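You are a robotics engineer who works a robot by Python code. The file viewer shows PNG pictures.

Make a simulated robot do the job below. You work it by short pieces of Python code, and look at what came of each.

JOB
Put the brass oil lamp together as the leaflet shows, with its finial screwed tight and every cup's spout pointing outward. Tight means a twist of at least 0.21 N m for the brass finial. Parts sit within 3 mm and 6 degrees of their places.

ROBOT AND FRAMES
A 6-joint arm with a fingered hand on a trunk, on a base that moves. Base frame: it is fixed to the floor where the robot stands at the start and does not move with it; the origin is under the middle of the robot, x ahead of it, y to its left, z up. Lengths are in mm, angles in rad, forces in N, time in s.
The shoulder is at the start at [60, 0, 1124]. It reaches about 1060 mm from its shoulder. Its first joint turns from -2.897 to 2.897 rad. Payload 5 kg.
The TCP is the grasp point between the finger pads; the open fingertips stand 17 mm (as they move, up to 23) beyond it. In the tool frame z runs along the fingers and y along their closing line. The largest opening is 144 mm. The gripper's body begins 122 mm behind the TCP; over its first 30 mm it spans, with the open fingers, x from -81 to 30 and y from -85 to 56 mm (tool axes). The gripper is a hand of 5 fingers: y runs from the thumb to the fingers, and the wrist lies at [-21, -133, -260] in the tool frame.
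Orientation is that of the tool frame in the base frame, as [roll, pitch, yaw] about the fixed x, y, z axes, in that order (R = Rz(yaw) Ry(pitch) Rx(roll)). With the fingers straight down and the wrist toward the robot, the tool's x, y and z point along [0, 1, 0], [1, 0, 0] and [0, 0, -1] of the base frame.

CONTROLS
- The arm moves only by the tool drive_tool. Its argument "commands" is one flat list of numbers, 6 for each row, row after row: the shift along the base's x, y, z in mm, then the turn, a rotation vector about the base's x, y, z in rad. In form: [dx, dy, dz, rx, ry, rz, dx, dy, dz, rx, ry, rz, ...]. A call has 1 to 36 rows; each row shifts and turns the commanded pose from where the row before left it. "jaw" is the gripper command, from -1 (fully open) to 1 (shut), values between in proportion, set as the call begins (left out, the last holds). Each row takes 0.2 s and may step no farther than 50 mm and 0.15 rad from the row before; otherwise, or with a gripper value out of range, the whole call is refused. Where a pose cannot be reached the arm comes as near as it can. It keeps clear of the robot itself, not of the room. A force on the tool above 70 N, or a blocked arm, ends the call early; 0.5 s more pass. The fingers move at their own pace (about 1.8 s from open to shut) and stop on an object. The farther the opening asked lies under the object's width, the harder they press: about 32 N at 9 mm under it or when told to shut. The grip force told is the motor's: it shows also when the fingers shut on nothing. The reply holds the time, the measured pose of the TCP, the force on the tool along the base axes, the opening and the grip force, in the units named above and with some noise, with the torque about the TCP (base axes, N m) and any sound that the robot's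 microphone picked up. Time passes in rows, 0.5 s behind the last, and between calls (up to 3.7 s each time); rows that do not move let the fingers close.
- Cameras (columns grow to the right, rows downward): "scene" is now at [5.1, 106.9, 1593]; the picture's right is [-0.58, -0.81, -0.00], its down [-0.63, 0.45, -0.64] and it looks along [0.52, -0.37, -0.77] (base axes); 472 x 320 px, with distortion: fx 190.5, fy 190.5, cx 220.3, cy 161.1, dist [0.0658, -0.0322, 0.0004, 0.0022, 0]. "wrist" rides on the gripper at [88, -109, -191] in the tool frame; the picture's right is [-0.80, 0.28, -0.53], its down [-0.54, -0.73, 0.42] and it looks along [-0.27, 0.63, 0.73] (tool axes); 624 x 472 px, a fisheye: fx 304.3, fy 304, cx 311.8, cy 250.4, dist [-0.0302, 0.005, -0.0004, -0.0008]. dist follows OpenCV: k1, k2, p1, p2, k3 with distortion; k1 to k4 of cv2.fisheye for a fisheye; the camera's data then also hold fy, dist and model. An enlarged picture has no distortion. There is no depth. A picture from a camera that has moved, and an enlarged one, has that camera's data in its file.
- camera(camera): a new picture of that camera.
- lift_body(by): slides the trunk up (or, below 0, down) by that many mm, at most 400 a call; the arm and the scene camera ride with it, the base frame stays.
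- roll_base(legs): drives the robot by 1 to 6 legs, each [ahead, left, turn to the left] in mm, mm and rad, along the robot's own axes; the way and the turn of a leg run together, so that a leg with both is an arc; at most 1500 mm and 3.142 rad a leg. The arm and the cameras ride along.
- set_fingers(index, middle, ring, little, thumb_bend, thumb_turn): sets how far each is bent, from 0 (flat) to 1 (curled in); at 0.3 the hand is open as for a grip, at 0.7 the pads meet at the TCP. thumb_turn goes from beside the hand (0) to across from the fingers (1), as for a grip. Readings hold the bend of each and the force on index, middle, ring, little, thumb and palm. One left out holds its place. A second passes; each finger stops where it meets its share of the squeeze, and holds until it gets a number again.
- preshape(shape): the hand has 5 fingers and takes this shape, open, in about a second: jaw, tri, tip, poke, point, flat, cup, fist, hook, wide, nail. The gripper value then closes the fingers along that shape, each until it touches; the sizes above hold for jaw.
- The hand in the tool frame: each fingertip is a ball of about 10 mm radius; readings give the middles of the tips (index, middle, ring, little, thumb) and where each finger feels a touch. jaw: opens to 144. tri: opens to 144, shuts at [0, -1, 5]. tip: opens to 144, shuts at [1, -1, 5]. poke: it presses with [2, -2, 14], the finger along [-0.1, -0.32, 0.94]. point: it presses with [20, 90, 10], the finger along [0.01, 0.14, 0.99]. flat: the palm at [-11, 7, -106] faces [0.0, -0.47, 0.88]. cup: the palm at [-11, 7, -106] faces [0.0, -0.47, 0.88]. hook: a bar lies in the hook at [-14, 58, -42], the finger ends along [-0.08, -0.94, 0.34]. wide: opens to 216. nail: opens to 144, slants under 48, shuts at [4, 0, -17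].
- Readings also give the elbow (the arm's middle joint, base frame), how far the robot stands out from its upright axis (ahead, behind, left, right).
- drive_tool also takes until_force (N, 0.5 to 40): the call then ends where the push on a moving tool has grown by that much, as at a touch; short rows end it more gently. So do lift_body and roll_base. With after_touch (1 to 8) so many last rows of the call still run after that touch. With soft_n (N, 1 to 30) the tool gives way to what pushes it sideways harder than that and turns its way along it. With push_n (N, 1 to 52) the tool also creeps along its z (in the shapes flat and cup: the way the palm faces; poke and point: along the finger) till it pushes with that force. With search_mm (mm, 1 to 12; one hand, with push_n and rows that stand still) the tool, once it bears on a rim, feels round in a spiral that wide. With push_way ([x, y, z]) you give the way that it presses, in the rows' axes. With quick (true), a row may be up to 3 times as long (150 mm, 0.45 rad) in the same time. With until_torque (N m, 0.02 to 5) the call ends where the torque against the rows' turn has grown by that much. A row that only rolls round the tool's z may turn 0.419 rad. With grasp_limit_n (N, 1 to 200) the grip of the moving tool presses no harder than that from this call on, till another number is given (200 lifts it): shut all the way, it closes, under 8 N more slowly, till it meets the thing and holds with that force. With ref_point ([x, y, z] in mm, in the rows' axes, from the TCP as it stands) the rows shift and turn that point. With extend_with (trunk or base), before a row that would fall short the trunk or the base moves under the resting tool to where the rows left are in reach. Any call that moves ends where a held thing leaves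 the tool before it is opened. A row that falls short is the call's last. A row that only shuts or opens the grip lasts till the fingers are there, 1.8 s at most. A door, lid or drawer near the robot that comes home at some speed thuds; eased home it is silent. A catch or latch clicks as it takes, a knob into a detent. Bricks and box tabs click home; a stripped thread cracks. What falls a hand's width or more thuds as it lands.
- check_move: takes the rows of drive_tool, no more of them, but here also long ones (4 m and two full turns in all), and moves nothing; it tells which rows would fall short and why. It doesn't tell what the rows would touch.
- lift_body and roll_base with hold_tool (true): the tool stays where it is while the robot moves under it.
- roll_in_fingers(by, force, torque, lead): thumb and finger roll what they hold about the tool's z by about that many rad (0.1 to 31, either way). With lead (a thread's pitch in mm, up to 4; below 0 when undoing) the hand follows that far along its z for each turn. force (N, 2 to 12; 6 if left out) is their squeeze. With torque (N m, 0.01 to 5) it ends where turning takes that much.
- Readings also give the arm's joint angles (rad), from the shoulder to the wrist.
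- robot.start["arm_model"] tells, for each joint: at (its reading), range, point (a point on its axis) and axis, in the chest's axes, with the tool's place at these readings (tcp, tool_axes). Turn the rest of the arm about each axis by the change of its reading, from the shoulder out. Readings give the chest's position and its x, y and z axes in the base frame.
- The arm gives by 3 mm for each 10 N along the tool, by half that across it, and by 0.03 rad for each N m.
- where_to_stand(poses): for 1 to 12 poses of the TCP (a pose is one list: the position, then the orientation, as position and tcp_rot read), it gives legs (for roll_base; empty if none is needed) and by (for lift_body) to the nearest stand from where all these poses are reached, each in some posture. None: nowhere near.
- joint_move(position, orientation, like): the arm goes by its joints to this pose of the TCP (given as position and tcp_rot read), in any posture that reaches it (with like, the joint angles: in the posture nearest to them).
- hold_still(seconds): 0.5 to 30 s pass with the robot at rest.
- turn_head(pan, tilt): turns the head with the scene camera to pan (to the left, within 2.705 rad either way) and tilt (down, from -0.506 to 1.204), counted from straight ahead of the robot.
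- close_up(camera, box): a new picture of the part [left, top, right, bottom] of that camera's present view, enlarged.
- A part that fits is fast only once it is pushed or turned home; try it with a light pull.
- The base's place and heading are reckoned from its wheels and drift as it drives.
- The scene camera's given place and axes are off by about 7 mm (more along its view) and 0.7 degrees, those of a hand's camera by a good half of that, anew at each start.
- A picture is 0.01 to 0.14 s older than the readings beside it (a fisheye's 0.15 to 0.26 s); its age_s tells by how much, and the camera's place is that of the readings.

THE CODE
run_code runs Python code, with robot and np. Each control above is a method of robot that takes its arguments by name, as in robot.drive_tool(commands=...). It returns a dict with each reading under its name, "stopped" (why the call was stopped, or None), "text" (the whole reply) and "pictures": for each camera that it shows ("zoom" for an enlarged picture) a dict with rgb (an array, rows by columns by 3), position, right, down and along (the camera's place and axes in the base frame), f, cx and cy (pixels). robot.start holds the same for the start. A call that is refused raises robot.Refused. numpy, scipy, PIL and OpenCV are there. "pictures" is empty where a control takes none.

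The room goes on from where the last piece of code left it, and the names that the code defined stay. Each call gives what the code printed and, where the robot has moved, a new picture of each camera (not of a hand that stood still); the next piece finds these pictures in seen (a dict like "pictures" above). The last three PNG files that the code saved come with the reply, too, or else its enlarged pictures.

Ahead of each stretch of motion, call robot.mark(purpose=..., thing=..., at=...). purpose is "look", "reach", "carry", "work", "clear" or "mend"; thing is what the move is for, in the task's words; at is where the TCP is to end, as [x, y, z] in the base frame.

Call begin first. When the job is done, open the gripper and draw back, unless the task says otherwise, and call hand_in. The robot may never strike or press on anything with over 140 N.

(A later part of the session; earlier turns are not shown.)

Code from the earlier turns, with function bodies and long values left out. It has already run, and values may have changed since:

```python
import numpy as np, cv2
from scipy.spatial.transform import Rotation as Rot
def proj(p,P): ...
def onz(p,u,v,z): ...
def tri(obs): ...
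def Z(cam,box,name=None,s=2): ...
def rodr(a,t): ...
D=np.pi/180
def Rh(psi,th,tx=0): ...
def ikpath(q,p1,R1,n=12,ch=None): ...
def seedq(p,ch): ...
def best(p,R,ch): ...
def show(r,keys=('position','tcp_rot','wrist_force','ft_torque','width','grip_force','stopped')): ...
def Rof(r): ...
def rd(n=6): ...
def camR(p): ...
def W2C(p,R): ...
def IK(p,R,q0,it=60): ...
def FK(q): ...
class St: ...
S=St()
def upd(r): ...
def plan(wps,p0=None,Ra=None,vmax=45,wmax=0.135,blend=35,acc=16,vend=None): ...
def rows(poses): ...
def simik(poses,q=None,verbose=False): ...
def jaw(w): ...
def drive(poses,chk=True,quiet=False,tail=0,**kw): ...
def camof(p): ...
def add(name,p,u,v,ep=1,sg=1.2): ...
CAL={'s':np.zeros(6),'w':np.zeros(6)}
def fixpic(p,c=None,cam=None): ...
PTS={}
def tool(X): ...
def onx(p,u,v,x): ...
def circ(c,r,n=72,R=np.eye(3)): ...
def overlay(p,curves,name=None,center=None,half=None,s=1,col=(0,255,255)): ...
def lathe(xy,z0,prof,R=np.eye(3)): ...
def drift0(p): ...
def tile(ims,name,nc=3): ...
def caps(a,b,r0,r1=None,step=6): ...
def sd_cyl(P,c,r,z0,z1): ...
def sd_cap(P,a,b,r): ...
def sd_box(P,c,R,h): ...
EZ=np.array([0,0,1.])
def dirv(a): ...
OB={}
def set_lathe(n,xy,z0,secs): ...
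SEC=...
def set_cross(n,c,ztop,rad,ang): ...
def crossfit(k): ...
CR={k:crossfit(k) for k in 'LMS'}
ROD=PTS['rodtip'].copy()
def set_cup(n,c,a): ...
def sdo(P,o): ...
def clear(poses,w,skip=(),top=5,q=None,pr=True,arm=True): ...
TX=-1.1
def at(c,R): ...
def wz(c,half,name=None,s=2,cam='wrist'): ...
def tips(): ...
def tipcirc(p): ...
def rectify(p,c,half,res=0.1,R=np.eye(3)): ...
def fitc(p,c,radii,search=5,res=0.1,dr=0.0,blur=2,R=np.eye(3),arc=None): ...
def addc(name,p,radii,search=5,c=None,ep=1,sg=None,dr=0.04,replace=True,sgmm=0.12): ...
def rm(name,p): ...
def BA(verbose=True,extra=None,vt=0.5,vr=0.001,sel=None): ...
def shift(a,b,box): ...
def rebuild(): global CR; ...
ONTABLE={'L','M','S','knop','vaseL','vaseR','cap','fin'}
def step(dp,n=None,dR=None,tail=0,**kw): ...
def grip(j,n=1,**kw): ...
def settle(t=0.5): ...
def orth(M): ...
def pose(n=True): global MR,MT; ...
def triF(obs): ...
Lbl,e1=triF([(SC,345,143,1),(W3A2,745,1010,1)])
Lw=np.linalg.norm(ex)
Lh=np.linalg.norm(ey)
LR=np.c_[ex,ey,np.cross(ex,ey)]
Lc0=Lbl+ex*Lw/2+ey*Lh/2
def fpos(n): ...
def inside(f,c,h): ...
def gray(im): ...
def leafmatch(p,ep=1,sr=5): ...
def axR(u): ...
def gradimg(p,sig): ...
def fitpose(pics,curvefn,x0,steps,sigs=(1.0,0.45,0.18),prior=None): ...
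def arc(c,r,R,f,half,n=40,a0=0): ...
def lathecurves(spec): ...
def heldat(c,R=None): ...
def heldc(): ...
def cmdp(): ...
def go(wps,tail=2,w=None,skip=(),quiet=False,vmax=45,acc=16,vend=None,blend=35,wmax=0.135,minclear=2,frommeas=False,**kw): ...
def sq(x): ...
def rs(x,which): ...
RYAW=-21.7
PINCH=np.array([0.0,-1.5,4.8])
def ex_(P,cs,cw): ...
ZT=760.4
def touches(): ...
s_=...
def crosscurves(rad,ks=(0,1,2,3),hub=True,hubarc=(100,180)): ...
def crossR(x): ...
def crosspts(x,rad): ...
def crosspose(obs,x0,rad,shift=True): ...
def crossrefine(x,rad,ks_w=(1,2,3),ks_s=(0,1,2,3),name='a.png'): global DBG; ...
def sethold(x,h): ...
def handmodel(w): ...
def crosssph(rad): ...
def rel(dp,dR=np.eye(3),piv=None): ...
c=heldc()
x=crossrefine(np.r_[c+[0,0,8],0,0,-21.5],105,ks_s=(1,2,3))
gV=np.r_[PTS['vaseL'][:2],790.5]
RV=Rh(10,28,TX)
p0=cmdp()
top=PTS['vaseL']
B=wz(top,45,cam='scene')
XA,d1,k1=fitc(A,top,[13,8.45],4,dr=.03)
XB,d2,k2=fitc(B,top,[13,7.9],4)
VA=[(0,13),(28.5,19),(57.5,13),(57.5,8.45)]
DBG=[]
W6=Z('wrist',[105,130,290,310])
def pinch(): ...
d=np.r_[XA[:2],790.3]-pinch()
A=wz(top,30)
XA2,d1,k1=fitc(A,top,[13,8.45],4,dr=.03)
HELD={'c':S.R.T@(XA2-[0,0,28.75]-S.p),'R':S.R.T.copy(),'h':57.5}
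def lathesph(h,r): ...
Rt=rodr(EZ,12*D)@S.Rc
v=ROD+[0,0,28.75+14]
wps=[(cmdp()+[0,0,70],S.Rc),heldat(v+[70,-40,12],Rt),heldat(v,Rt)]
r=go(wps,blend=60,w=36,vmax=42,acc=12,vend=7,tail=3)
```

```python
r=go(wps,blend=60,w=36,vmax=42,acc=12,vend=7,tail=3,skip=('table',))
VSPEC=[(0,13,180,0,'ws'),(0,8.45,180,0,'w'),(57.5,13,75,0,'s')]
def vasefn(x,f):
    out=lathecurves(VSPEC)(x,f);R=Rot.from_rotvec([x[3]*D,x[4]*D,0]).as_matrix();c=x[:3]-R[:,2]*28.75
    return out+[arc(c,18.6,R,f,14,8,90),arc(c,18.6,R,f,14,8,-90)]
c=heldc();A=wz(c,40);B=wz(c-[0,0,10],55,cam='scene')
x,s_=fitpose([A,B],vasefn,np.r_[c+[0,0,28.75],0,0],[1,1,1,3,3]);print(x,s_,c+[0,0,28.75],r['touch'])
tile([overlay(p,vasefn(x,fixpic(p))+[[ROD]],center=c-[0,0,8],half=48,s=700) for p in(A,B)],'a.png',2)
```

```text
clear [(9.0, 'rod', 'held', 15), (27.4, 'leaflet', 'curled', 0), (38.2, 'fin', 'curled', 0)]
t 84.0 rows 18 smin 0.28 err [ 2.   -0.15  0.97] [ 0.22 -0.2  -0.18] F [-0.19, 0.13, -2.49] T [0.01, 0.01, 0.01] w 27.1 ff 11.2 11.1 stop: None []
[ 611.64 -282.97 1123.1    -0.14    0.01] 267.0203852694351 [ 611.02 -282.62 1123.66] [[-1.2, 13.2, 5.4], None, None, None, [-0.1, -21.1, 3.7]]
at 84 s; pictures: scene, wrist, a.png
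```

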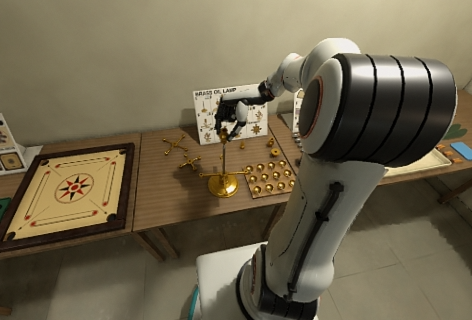

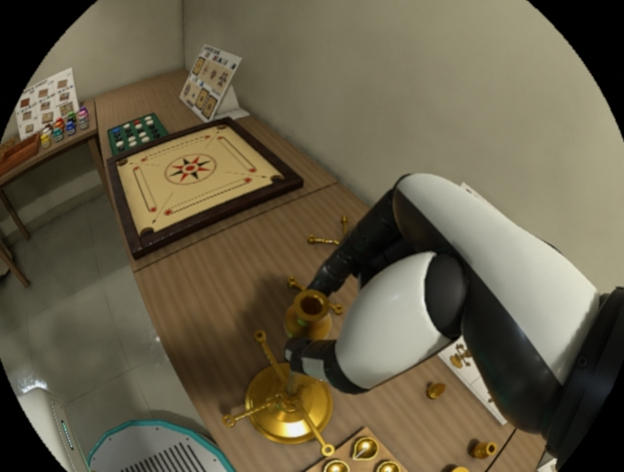

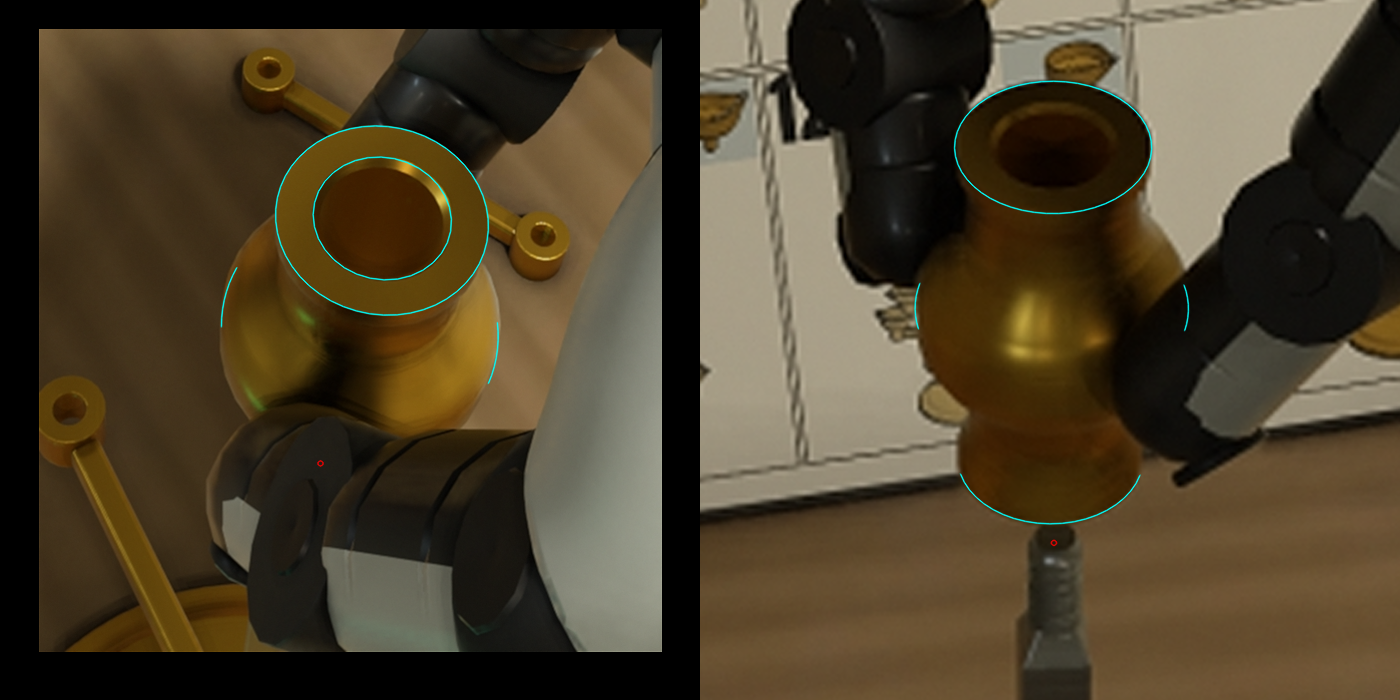

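```python
Rk=Rot.from_rotvec([x[3]*D,x[4]*D,0]).as_matrix();HELD['c']=S.R.T@(x[:3]-Rk[:,2]*28.75-S.p)
d=np.r_[np.array([609.5,-282.5])-heldc()[:2],0];print(d)
r=go([rel(d+[0,0,-10]),rel(d+[0,0,-55])],vmax=5,acc=5,blend=4,until_force=5,tail=2);print(heldc())
assert not r['stopped']
F=np.array(r['mean force']);assert np.hypot(F[0],F[1])<3
e=np.r_[F[:2]*0.3*(np.hypot(F[0],F[1])>0.8),0]
r=go([rel(e+[0,0,-20]),rel(e+[0,0,858+28.75+8-heldc()[2]])],vmax=22,acc=8,tail=0,w=36,skip=('rod','s_L'));print(heldc())
r=go([rel([0,0,-16])],vmax=2.5,acc=2.5,until_force=3.5,tail=0)
r=settle();pose();print(heldc(),r.get('mean force',r['wrist_force']))
B=wz(heldc(),60,'a.png',cam='scene')
```

```text
[-2.13  0.54  0.  ]
t 87.2 rows 14 smin 0.43 err [ 0.89 -0.68 -0.24] [ 0.12 -0.19 -0.11] F [0.95, 0.44, -2.48] T [0.01, -0.04, -0.01] w 28.1 ff 11.4 10.8 stop: None []
[ 608.9  -283.07 1038.38]
clear [(19.8, 's_knop', 'held', 9), (58.4, 'foot', 'held', 9), (101.4, 'table', 'held', 9)]
t 89.4 rows 9 smin 0.40 err [1.55 0.86 1.87] [ 0.25 -0.01 -0.01] F [0.3, 0.3, -2.5] T [-0.01, 0.0, -0.03] w 27.1 ff 11.1 11.0 stop: None []
[ 610.01 -281.52  896.81]
t 91.1 rows 7 smin 0.39 err [-0.21  0.47  7.69] [ 0.05 -0.03 -0.03] F [-0.3, -0.6, -1.2] T [-0.01, 0.01, 0.02] w 27.0 ff 11.0 11.3 stop: stopped in row 6: the force on the tool changed by as much as was asked; the commanded pose now lies on the row's line, as far along as the tool got []
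[ 608.53 -281.77  886.96] [0.15, -0.1, -1.83]
at 92 s; pictures: scene, wrist, a.png
```

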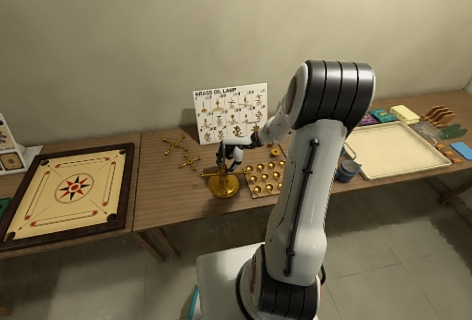

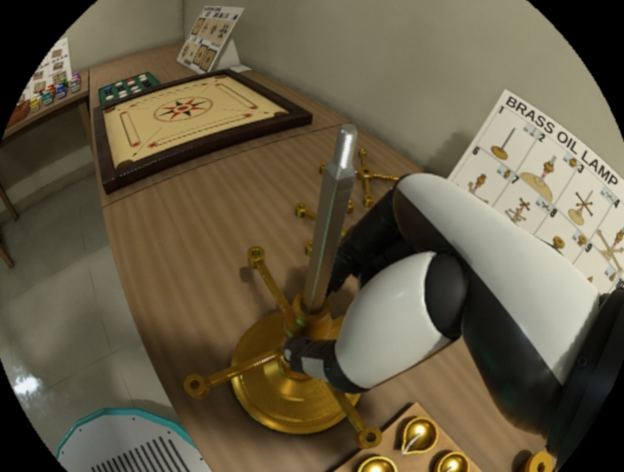

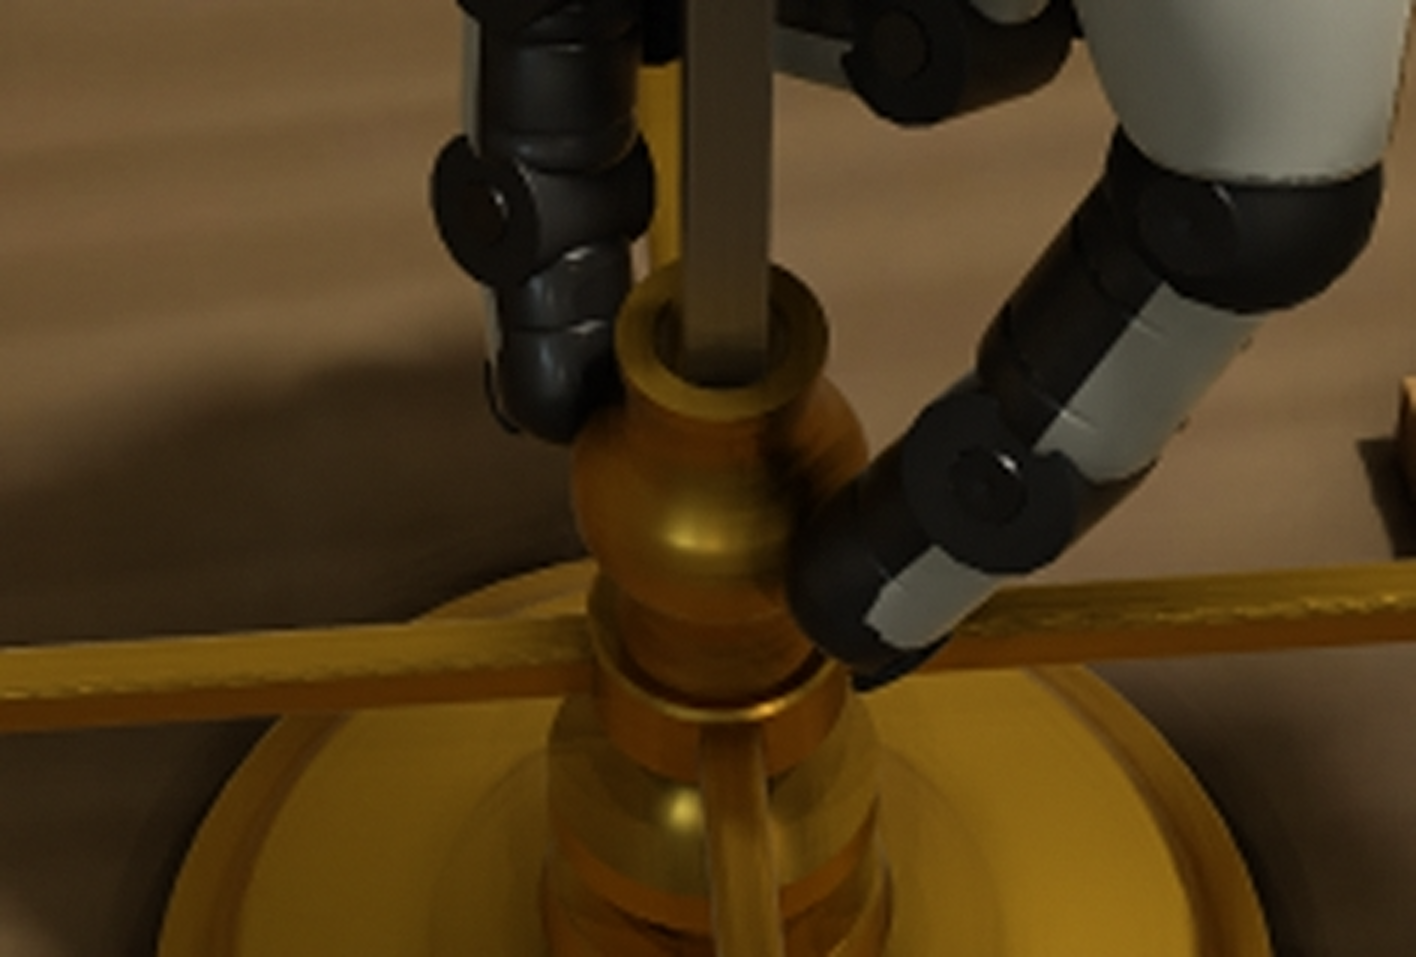

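```python
HELDSPH=None;set_lathe('s_v1',ROD,858,SEC['vase'])
sd=BA(verbose=False,vt=.7,vr=.001,extra=ex_);PTS['rodtip'][:]=ROD;rebuild();print(CR['M'],CR['S'],CAL['w'][:3])
CH=np.array(S.last['chest position']);CHR=np.array(S.last['chest axes']).T
cM=CR['M'][0];gM=np.r_[cM[:2],774.5]
for psi in(-10.4,-100.4,79.6):
  for th in(28,22):
    R=Rh(psi,th,TX);print(psi,th)
    wps=[(S.p+[0,0,200]+8*dirv(-70),S.R),at(gM+[-120,-20,260],R),at(gM+[0,0,80],R),at(gM,R)]
    ps=plan(wps,blend=50);Q,e,s=simik(ps,verbose=True)
    if e<.01: clear(ps,50);print(Q[:,4:].round(1).T)
```

```text
(array([ 982.54, -143.58,  775.78]), np.float64(82.00464929646404), np.float64(34.675082718514844)) (array([ 816.58, -178.06,  775.79]), np.float64(57.98754979600734), np.float64(5.288930036589039)) [-1.63 -4.07 -0.16]
-10.4 28
rows 20 err 0.000 smin 0.126 q5 range 0.41 1.41 maxdq 0.17 qend [-0.14  1.16  0.    1.11  1.11  0.41 -0.93]
clear [(4.2, 'table', 'ttip', 20), (4.9, 's_v1', 'ttip', 0), (7.0, 'M', 'ttip', 20), (13.6, 'rod', 'curled', 0), (16.1, 'leaflet', 'palm', 20)]
[[ 0.8  0.7  0.7  0.6  0.5  0.5  0.5  0.6  0.7  0.7  0.8  0.8  0.8  0.8
   0.9  0.9  0.9  0.9  1.   1.1  1.1]
 [ 1.1  1.2  1.2  1.3  1.3  1.4  1.4  1.3  1.1  1.   0.8  0.7  0.6  0.5
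   0.5  0.5  0.5  0.4  0.4  0.4  0.4]
 [-1.9 -1.9 -1.9 -1.8 -1.7 -1.7 -1.6 -1.4 -1.3 -1.2 -1.  -0.9 -0.7 -0.7
  -0.7 -0.7 -0.7 -0.8 -0.8 -0.9 -0.9]]
-10.4 22
rows 20 err 0.000 smin 0.110 q5 range 0.33 1.41 maxdq 0.21 qend [-0.18  1.14  0.    1.11  0.87  0.33 -0.69]
clear [(4.2, 'table', 'ttip', 20), (4.9, 's_v1', 'ttip', 0), (7.0, 'M', 'ttip', 20), (13.6, 'rod', 'curled', 0), (25.7, 's_L', 'ttip', 0)]
[[ 0.8  0.7  0.7  0.6  0.5  0.5  0.5  0.6  0.6  0.7  0.7  0.6  0.6  0.6
   0.6  0.6  0.7  0.7  0.8  0.8  0.9]
 [ 1.1  1.2  1.2  1.3  1.3  1.4  1.4  1.2  1.1  0.9  0.8  0.6  0.5  0.5
   0.4  0.4  0.4  0.4  0.4  0.3  0.3]
 [-1.9 -1.9 -1.9 -1.8 -1.7 -1.7 -1.6 -1.4 -1.3 -1.1 -1.  -0.7 -0.6 -0.5
  -0.5 -0.5 -0.5 -0.5 -0.6 -0.7 -0.7]]
-100.4 28
rows 30 err 0.000 smin 0.076 q5 range 0.21 1.47 maxdq 0.86 qend [-0.53  1.46  0.    0.52 -1.28  1.46  2.11]
clear [(4.2, 'table', 'ttip', 30), (4.9, 's_v1', 'ttip', 0), (7.0, 'M', 'ttip', 30), (13.6, 'rod', 'curled', 0), (21.6, 'S', 'curled', 30)]
[[ 0.8  0.7  0.7  0.6  0.5  0.5  0.5  0.6  0.7  0.7  0.8  0.8  0.8  0.6
  -0.1 -0.8 -1.1 -1.2 -1.2 -1.3 -1.3 -1.3 -1.3 -1.3 -1.3 -1.3 -1.3 -1.3
  -1.3 -1.3 -1.3]
 [ 1.1  1.2  1.2  1.3  1.3  1.4  1.4  1.3  1.1  1.   0.8  0.6  0.4  0.3
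   0.2  0.3  0.4  0.6  0.8  0.9  1.1  1.3  1.4  1.4  1.4  1.4  1.4  1.5
   1.5  1.5  1.5]
 [-1.9 -1.9 -1.9 -1.8 -1.7 -1.7 -1.6 -1.5 -1.3 -1.2 -1.  -0.8 -0.6 -0.1
   0.7  1.5  1.9  2.   2.1  2.1  2.1  2.2  2.1  2.2  2.2  2.2  2.1  2.1
   2.1  2.1  2.1]]
-100.4 22
rows 30 err 0.206 smin 0.006 q5 range 0.31 1.7 maxdq 0.69 qend [-0.51  1.54  0.    0.33 -1.24  1.6   1.88]
79.6 28
rows 21 err 0.613 smin 0.061 q5 range 1.14 2.56 maxdq 0.57 qend [-0.13  1.68  0.    0.03 -0.02  2.13 -1.95]
79.6 22
rows 21 err 0.547 smin 0.011 q5 range 1.14 2.41 maxdq 0.6 qend [-0.13  1.6   0.    0.17  0.04  1.95 -1.98]
at 92 s; pictures: none, as the robot has not moved
```

```python
RM=Rh(CR['M'][2]-45,26,TX)
robot.mark(purpose='clear',thing='vase spacer (step 4)',at=(S.p+[0,0,60]).tolist())
r=robot.drive_tool(commands=[0.]*6,jaw=jaw(52));upd(r);show(r)
robot.mark(purpose='reach',thing='middle cross arm (step 5)',at=gM.tolist())
p0=cmdp()
wps=[(p0+[0,0,205]+10*dirv(-70),S.Rc),at(gM+[-190,-20,300],Rh(0,27,TX)),at(gM+[-15,8,110],RM),at(gM+[0,0,30],RM)]
ps=plan(wps,blend=55);clear(ps,52,top=7)
r=go(wps,blend=55,w=52,vend=8,tail=3)
top=np.r_[cM[:2],775.8];A=wz(top,25);XA,d1,k1=fitc(A,top-[0,0,.6],[17],4,dr=.03,arc=(-110,90));print(top,XA,k1)
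DBG=[d1]
for n in['M1','M2','M3','M4']: print(n,PTS[n],proj(fixpic(robot.camera(camera='wrist')['pictures']['wrist']),PTS[n]),fitc(wz(PTS[n],16),PTS[n],[9.3,5],3)[0]-PTS[n])
tile([overlay(A,[circ(XA,17)],center=top,half=25,s=600)],'a.png',1)
```

```text
{'position': [610.5, -282.4, 893.6], 'tcp_rot': [3.118, -0.489, 1.955], 'wrist_force': [0.9, 0.0, -0.4], 'ft_torque': [-0.02, 0.02, 0.02], 'width': 51.9, 'grip_force': 0.1, 'stopped': None}
clear [(6.0, 's_v1', 'ttip', 0), (13.3, 'rod', 'curled', 0), (23.0, 'leaflet', 'palm', 20), (24.0, 'M', 'ttip', 20), (26.1, 's_L', 'ttip', 0), (34.2, 'table', 'ttip', 20), (41.9, 's_knop', 'ttip', 0)]
clear [(5.9, 's_v1', 'ttip', 0), (13.6, 'rod', 'curled', 0), (23.0, 'leaflet', 'palm', 21)]
t 98.6 rows 24 smin 0.13 err [ 1.49 -0.48 -0.82] [-0.15  0.17  0.13] F [-0.03, -0.04, -0.08] T [-0.04, -0.01, -0.01] w 52.2 ff 0.0 0.1 stop: None []
[ 982.54 -143.58  775.8 ] [ 983.77 -144.39  775.2 ] 1.00375
M1 [935.9  -76.15 775.8 ] [[213.99 371.29]] [ 1.48 -0.44  0.  ]
M2 [1049.94  -96.89  775.77] [[264.17 265.04]] [ 2.15 -0.68  0.  ]
M3 [1029.19 -211.08  775.76] [[377.16 301.48]] [-2.81  2.52  0.  ]
M4 [ 915.11 -190.22  775.79] [[350.62 417.3 ]] [ 1.48 -1.48  0.  ]
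at 99 s; pictures: scene, wrist, a.png
```

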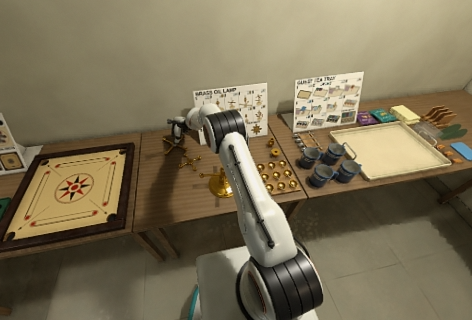

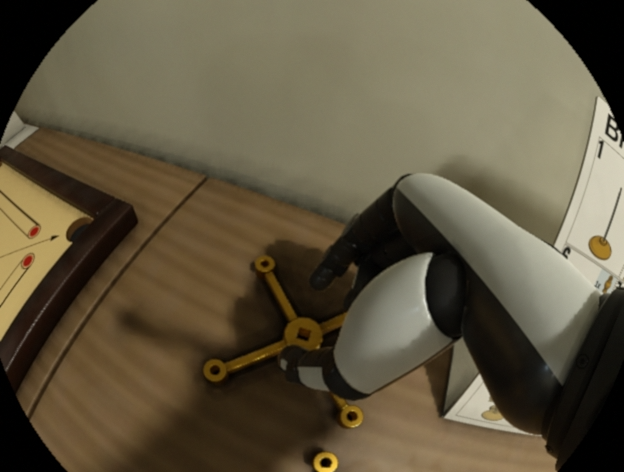

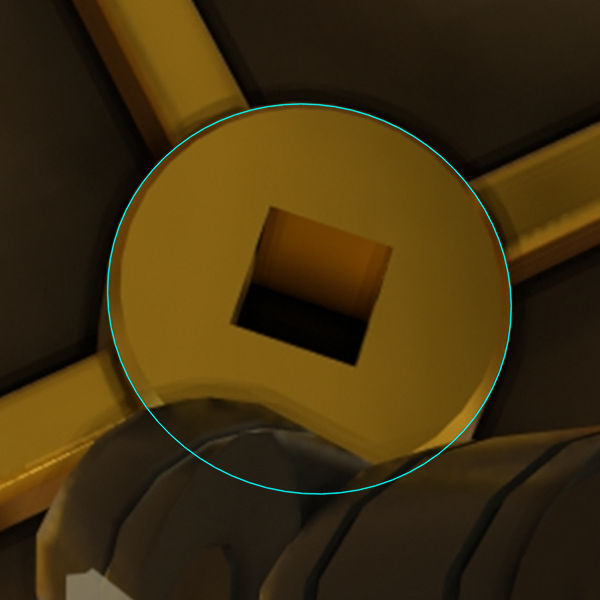

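```python
PINCH=np.array([0.0,-2.2,4.8])
d=np.r_[XA[:2]-pinch()[:2],774.0-(cmdp()+S.Rc@PINCH)[2]];print(d)
r=go([rel(d,piv=PINCH)],vmax=12,acc=8,vend=4,tail=0);print(r['touch'],tips())
r=grip(1.0,1,grasp_limit_n=20);pose();print(r['touch'],touches(),tips())
assert r['finger forces'][0]>14 and r['finger forces'][4]>14
print(max(t[2] for t in touches()))
A=wz(top,30,'a.png')
```

```text
[  0.44  -0.44 -30.08]
t 100.0 rows 5 smin 0.12 err [-0.89  0.11  0.2 ] [0.   0.14 0.12] F [-0.8, -0.6, 0.8] T [0.03, 0.02, 0.01] w 52.2 ff 0.1 1.0 stop: None []
[None, None, None, None, [-7.9, -40.1, 17.4]] [[1020.54 -149.22  774.05]
 [ 947.71 -138.2   774.3 ]]
{'position': [983.4, -147.1, 778.3], 'tcp_rot': [3.13, -0.45, 1.389], 'wrist_force': [-1.4, 0.5, 1.5], 'ft_torque': [0.02, 0.17, 0.01], 'width': 23.3, 'grip_force': 20.4, 'stopped': None}
  tips [1.2, 19.5, 5.4] [0.8, -27.8, 4.1] ff [17.7, 0.0, 0.0, 0.1, 21.6, 0.0]
[[0.3, 13.5, 6.2], None, None, None, [-0.8, -21.8, 6.8]] [array([ 997.3, -147.9,  773.8]), array([ 962.5, -142. ,  772.4])] [[1003.29 -148.57  775.  ]
 [ 956.64 -140.65  775.49]]
773.8
at 102 s; pictures: scene, wrist, a.png
```

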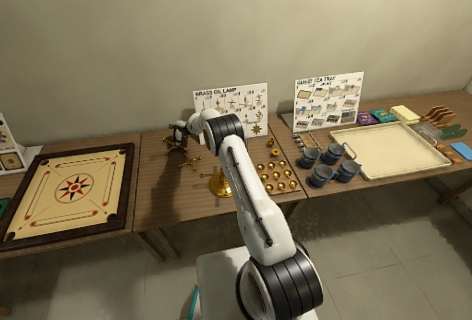

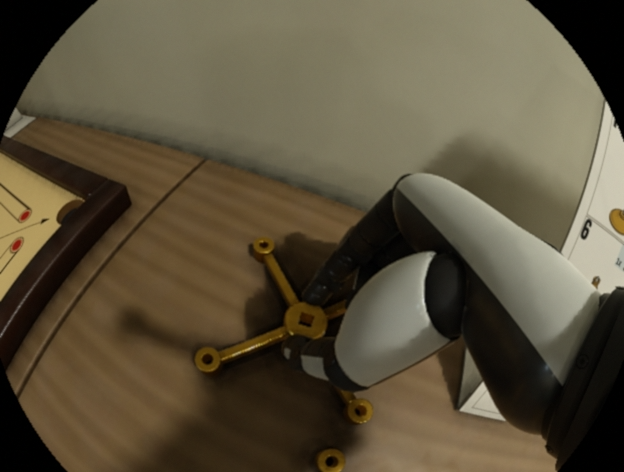

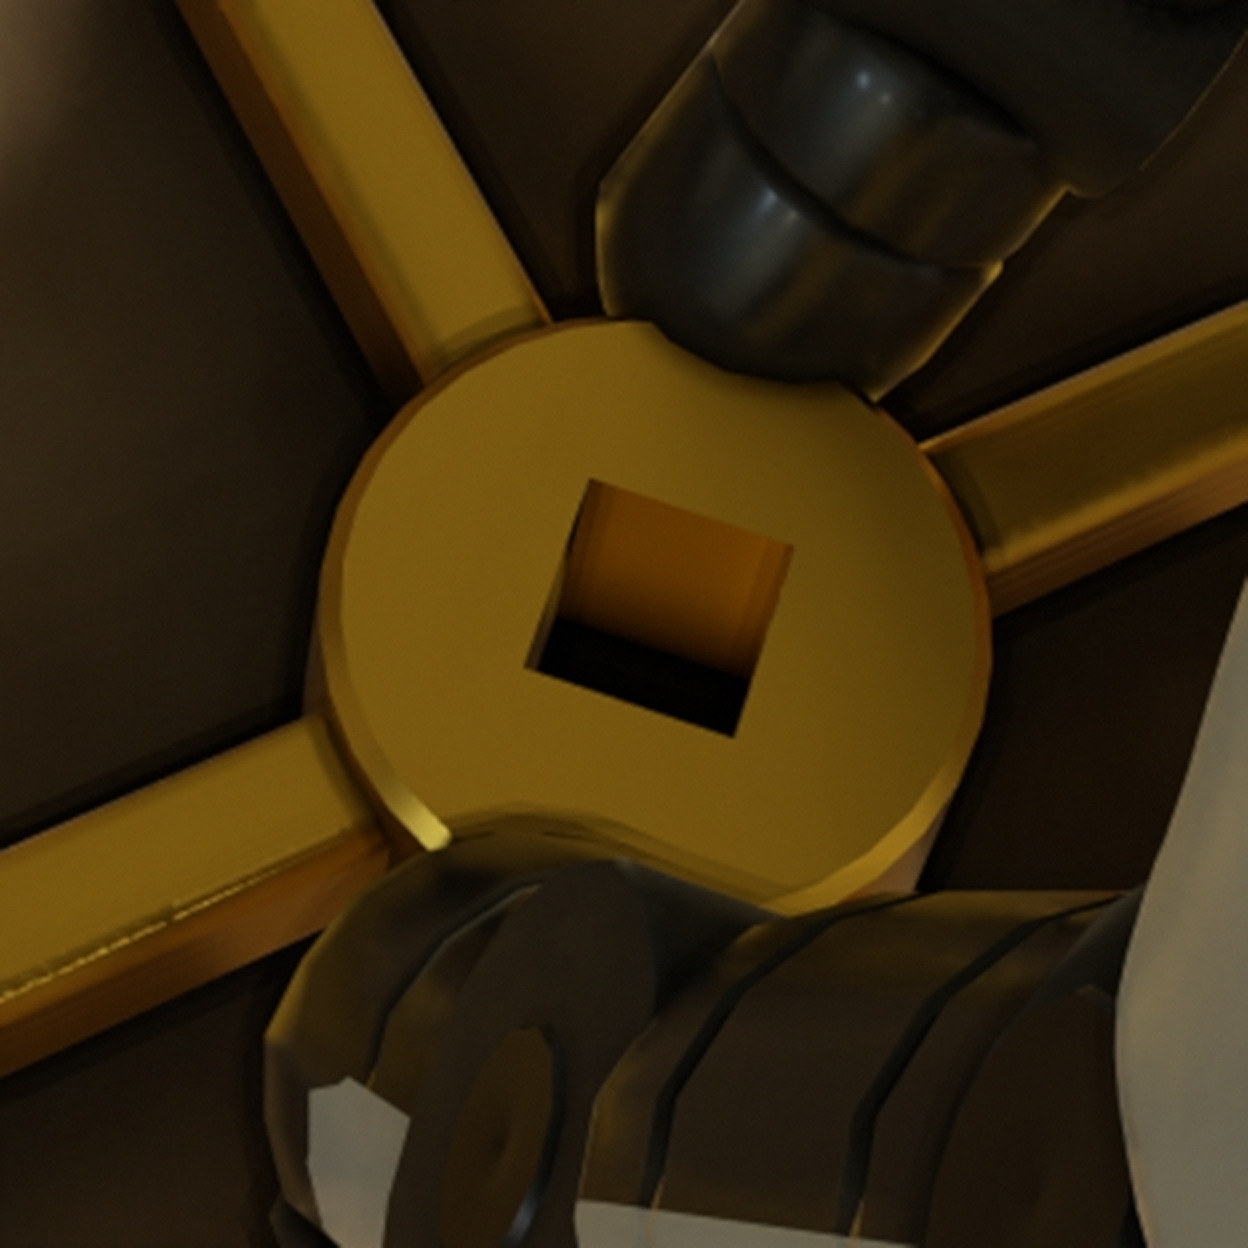

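```python
ONTABLE.discard('M');OB.pop('M')
x0=np.r_[XA[:2],776,0,0,CR['M'][2]];sethold(x0,16)
robot.mark(purpose='carry',thing='middle cross arm (step 5)',at=[ROD[0],ROD[1],930])
r=go([rel([0,0,30])],vmax=12,acc=6,tail=2);print(r['touch'],r['fingertips'][0],r['fingertips'][4])
def heldx():
    c=heldc();Rx=S.R@HELD['R'];u=Rx[:,2];rv=Rot.from_matrix(axR(u)).as_rotvec()/D;Y=axR(u).T@Rx
    return np.r_[c+u*HELD['h']/2,rv[:2],np.angle(complex(*Y[:2,0]))/D]
def crossrefine(x,rad,ks_w=(1,2,3),ks_s=(0,1,2,3),name='a.png',sr=5,hole=True):
    global DBG
    Bs=wz(x[:3],rad+20,cam='scene') if ks_s else None
    Wk={k:wz(crosspts(x,rad)[k],22) for k in ks_w};Wh=wz(x[:3],25)
    for it in range(2):
        P=crosspts(x,rad);R=crossR(x);o=[];DBG=[];y=[0,0,0]
        for k in ks_w:
            p=Wk[k];X,d,_=fitc(p,P[k],[9.3,5.0],sr if it==0 else 1.5,dr=.02,R=R);DBG.append(d);o.append((k,p,*proj(fixpic(p),X)[0]))
        hs=5.45
        def sqfn(y,f):
            Rr=R@rodr(EZ,(y[2]+(45 if rad==82 else 0))*D);cc=P[4]+R@[y[0],y[1],0];t=np.linspace(-hs+.8,hs-.8,14)
            return [cc+np.c_[t,0*t+hs,0*t]@(Rr@rodr(EZ,a*D)).T for a in(0,90,180,270)]
        if hole:
            y,_=fitpose([Wh],sqfn,[0,0,0],[.7,.7,2],sigs=(.8,.4,.2) if it==0 else (.4,.2));X=P[4]+R@[y[0],y[1],0];o.append((4,Wh,*proj(fixpic(Wh),X)[0]))
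            DBG.append(overlay(Wh,sqfn(y,None),center=X,half=12,s=280))
        for k in ks_s:
            X,d,_=fitc(Bs,P[k],[9.5,4.1],sr if it==0 else 2.5,dr=.02,R=R);DBG.append(d);o.append((k,Bs,*proj(fixpic(Bs),X)[0]))
        x,e,sh=crosspose(o,x,rad)
    print('pose',x,'res',np.abs(e).max().round(1),'sceneshift',sh,'sq yaw',np.round(y[2],2));tile(DBG,name,4);return x
x=crossrefine(heldx(),82,ks_w=(0,1,2),ks_s=());sethold(x,16)
```

```text
in tool [-1.34 -0.53 11.71] up [ 0.44  0.01 -0.9 ]
t 103.0 rows 6 smin 0.12 err [-0.57  0.64 -1.73] [-0.19  0.22  0.01] F [-0.04, -0.24, -3.31] T [0.0, 0.0, -0.02] w 23.9 ff 19.8 20.0 stop: None []
[[1.2, 13.2, 5.8], None, None, None, [-0.2, -19.4, 3.4]] [1.2, 19.5, 5.4] [0.4, -28.6, 3.8]
pose [ 983.23 -142.67  804.29    1.3     0.46   36.55] res 0.4 sceneshift [0. 0.] sq yaw -0.05
in tool [-1.57 -1.46 10.76] up [ 0.41  0.02 -0.91]
at 103 s; pictures: scene, wrist, a.png
```

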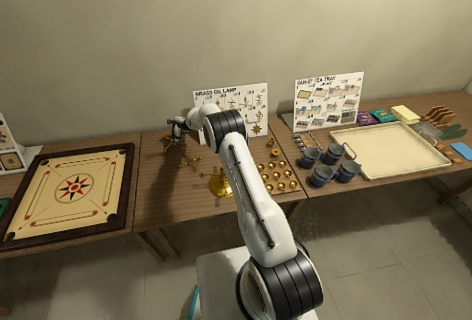

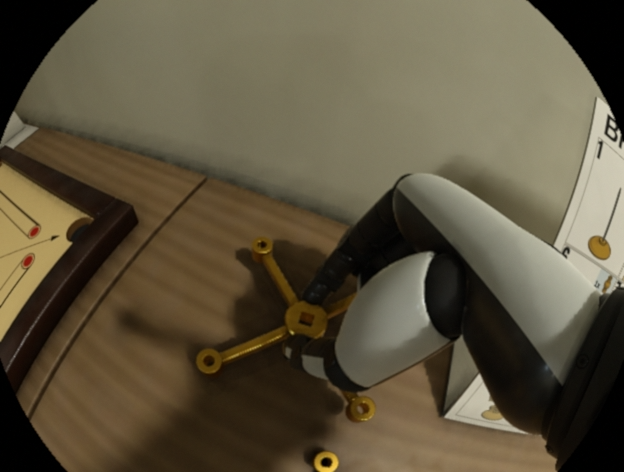

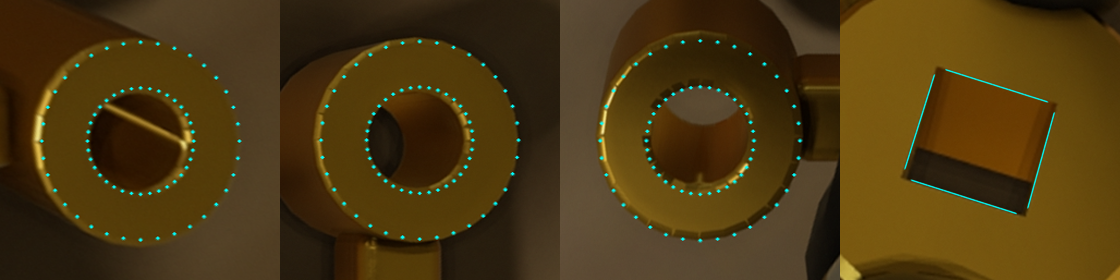

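```python
HELDSPH=crosssph(82)
Rt=rodr(EZ,(RYAW+45)*D)@HELD['R'].T;psi=np.angle(complex(*Rt[:2,1]))/D;print(psi)
v=ROD+[0,0,8+14]+34*dirv(psi-90)
wps=[rel([-20,5,110]),heldat(v+[170,40,25],rodr(EZ,4*D)@Rt),heldat(v+[30,0,8],Rt),heldat(v,Rt)]
r=go(wps,blend=50,w=34,vmax=38,acc=10,vend=7,tail=3)
x=crossrefine(heldx(),82,ks_w=(0,1,2),ks_s=(1,2));sethold(x,16)
A=wz(ROD,30,'b.png');B=wz(ROD+[0,0,10],60,'c.png',cam='scene');print(proj(fixpic(A),ROD),proj(fixpic(B),ROD))
```

```text
-23.94353188567195
clear [(18.5, 'rod', 'held', 18), (22.6, 'leaflet', 'palm', 0), (24.3, 'table', 'held', 0)]
t 108.3 rows 23 smin 0.13 err [0.24 0.62 0.7 ] [0.11 0.04 0.11] F [-0.07, 0.22, -3.88] T [-0.02, 0.02, -0.02] w 23.3 ff 19.2 19.3 stop: None []
pose [ 595.51 -312.24 1082.04   -0.44    0.09   21.43] res 0.5 sceneshift [-0.07  0.5 ] sq yaw -0.23
in tool [-0.96 -1.65 10.89] up [ 0.42  0.02 -0.91]
[[652.06 596.33]] [[711.4  540.15]]
at 108 s; pictures: scene, wrist, a.png, b.png, c.png
```

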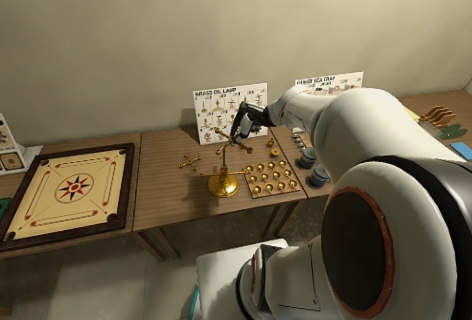

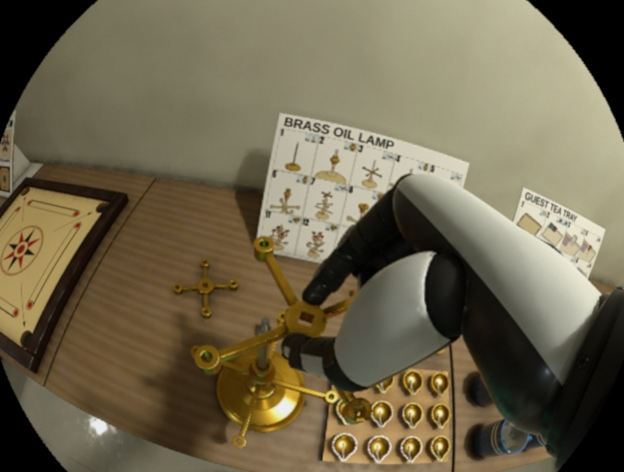

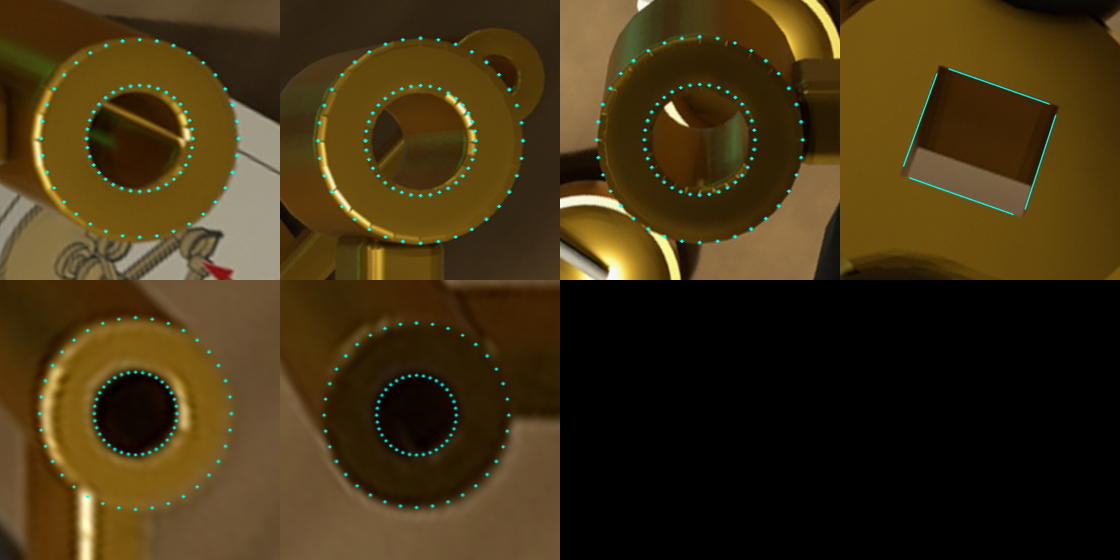

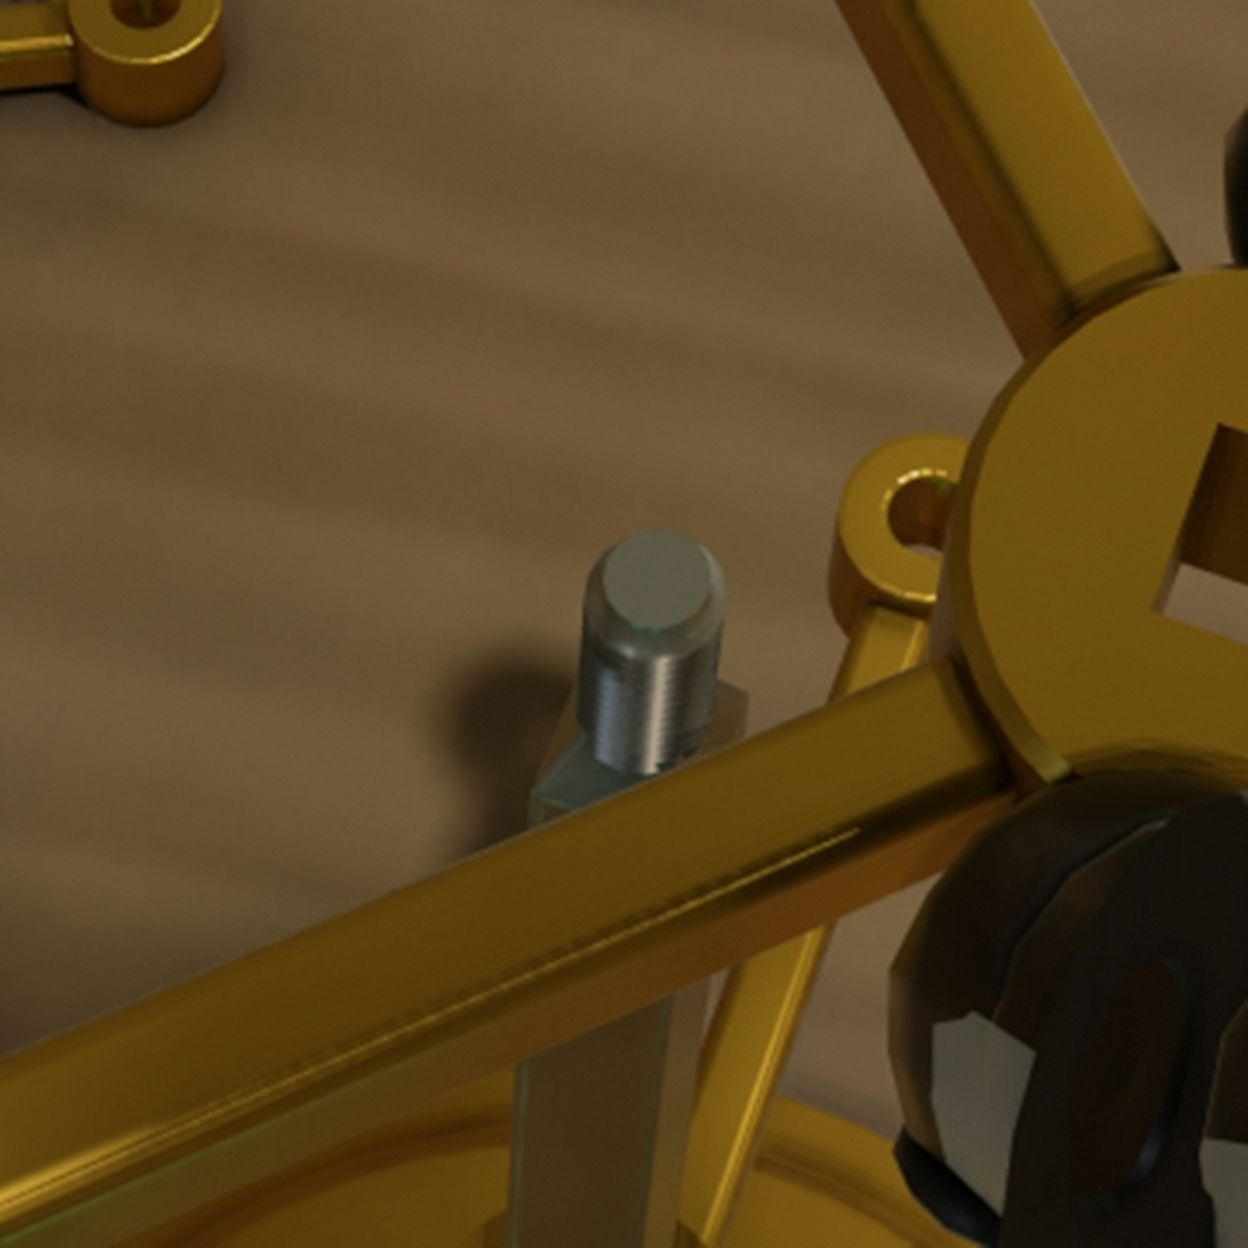

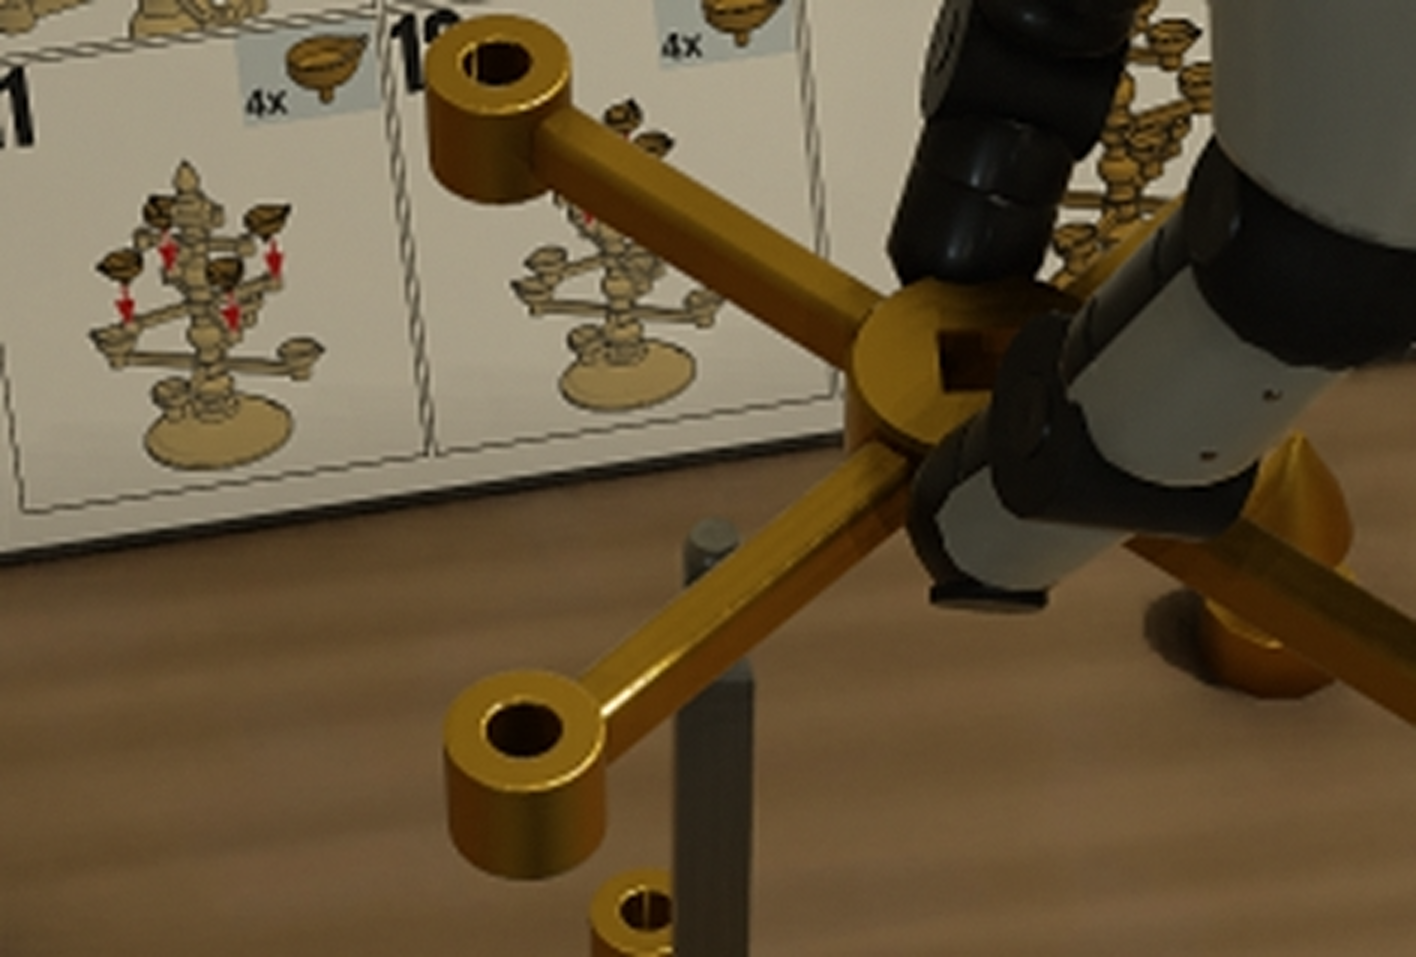

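```python
W7C=Z('wrist',[325,362,455,470]);W7S=Z('wrist',[165,250,250,325])
tipX=onz(fixpic(A),657,579,1051.5);print(tipX,onz(fixpic(B),711,539,1051.5))
dR=rodr(EZ,(RYAW+45-0.3)*D)@crossR(x).T
d=np.r_[(tipX-heldc())[:2],0];dz=tipX[2]-(heldc()[2]-8);print(d,dz)
r=go([rel(d+[0,0,dz+7],dR),rel(d+[0,0,dz-12],dR)],vmax=5,acc=5,blend=5,until_force=4,tail=2)
print(heldc()-ROD,r['fingertips'][4])
A=wz(heldc(),20);B=wz(heldc(),35,cam='scene')
tile([overlay(p,[[np.r_[heldc()[:2],1051.5]]],center=heldc(),half=20,s=700) for p in(A,B)],'a.png',2)
```

```text
[ 609.88 -282.78 1051.5 ] [ 608.94 -282.41 1051.5 ]
[14.38 29.51  0.  ] -14.541031235886521
t 111.4 rows 14 smin 0.21 err [-1.32  0.24  1.79] [-0.03  0.05  0.02] F [0.4, -0.13, -4.0] T [-0.03, -0.02, 0.01] w 23.3 ff 19.3 19.4 stop: None []
[-0.64 -0.56 -2.47] [1.3, -27.9, 4.0]
at 111 s; pictures: scene, wrist, a.png
```

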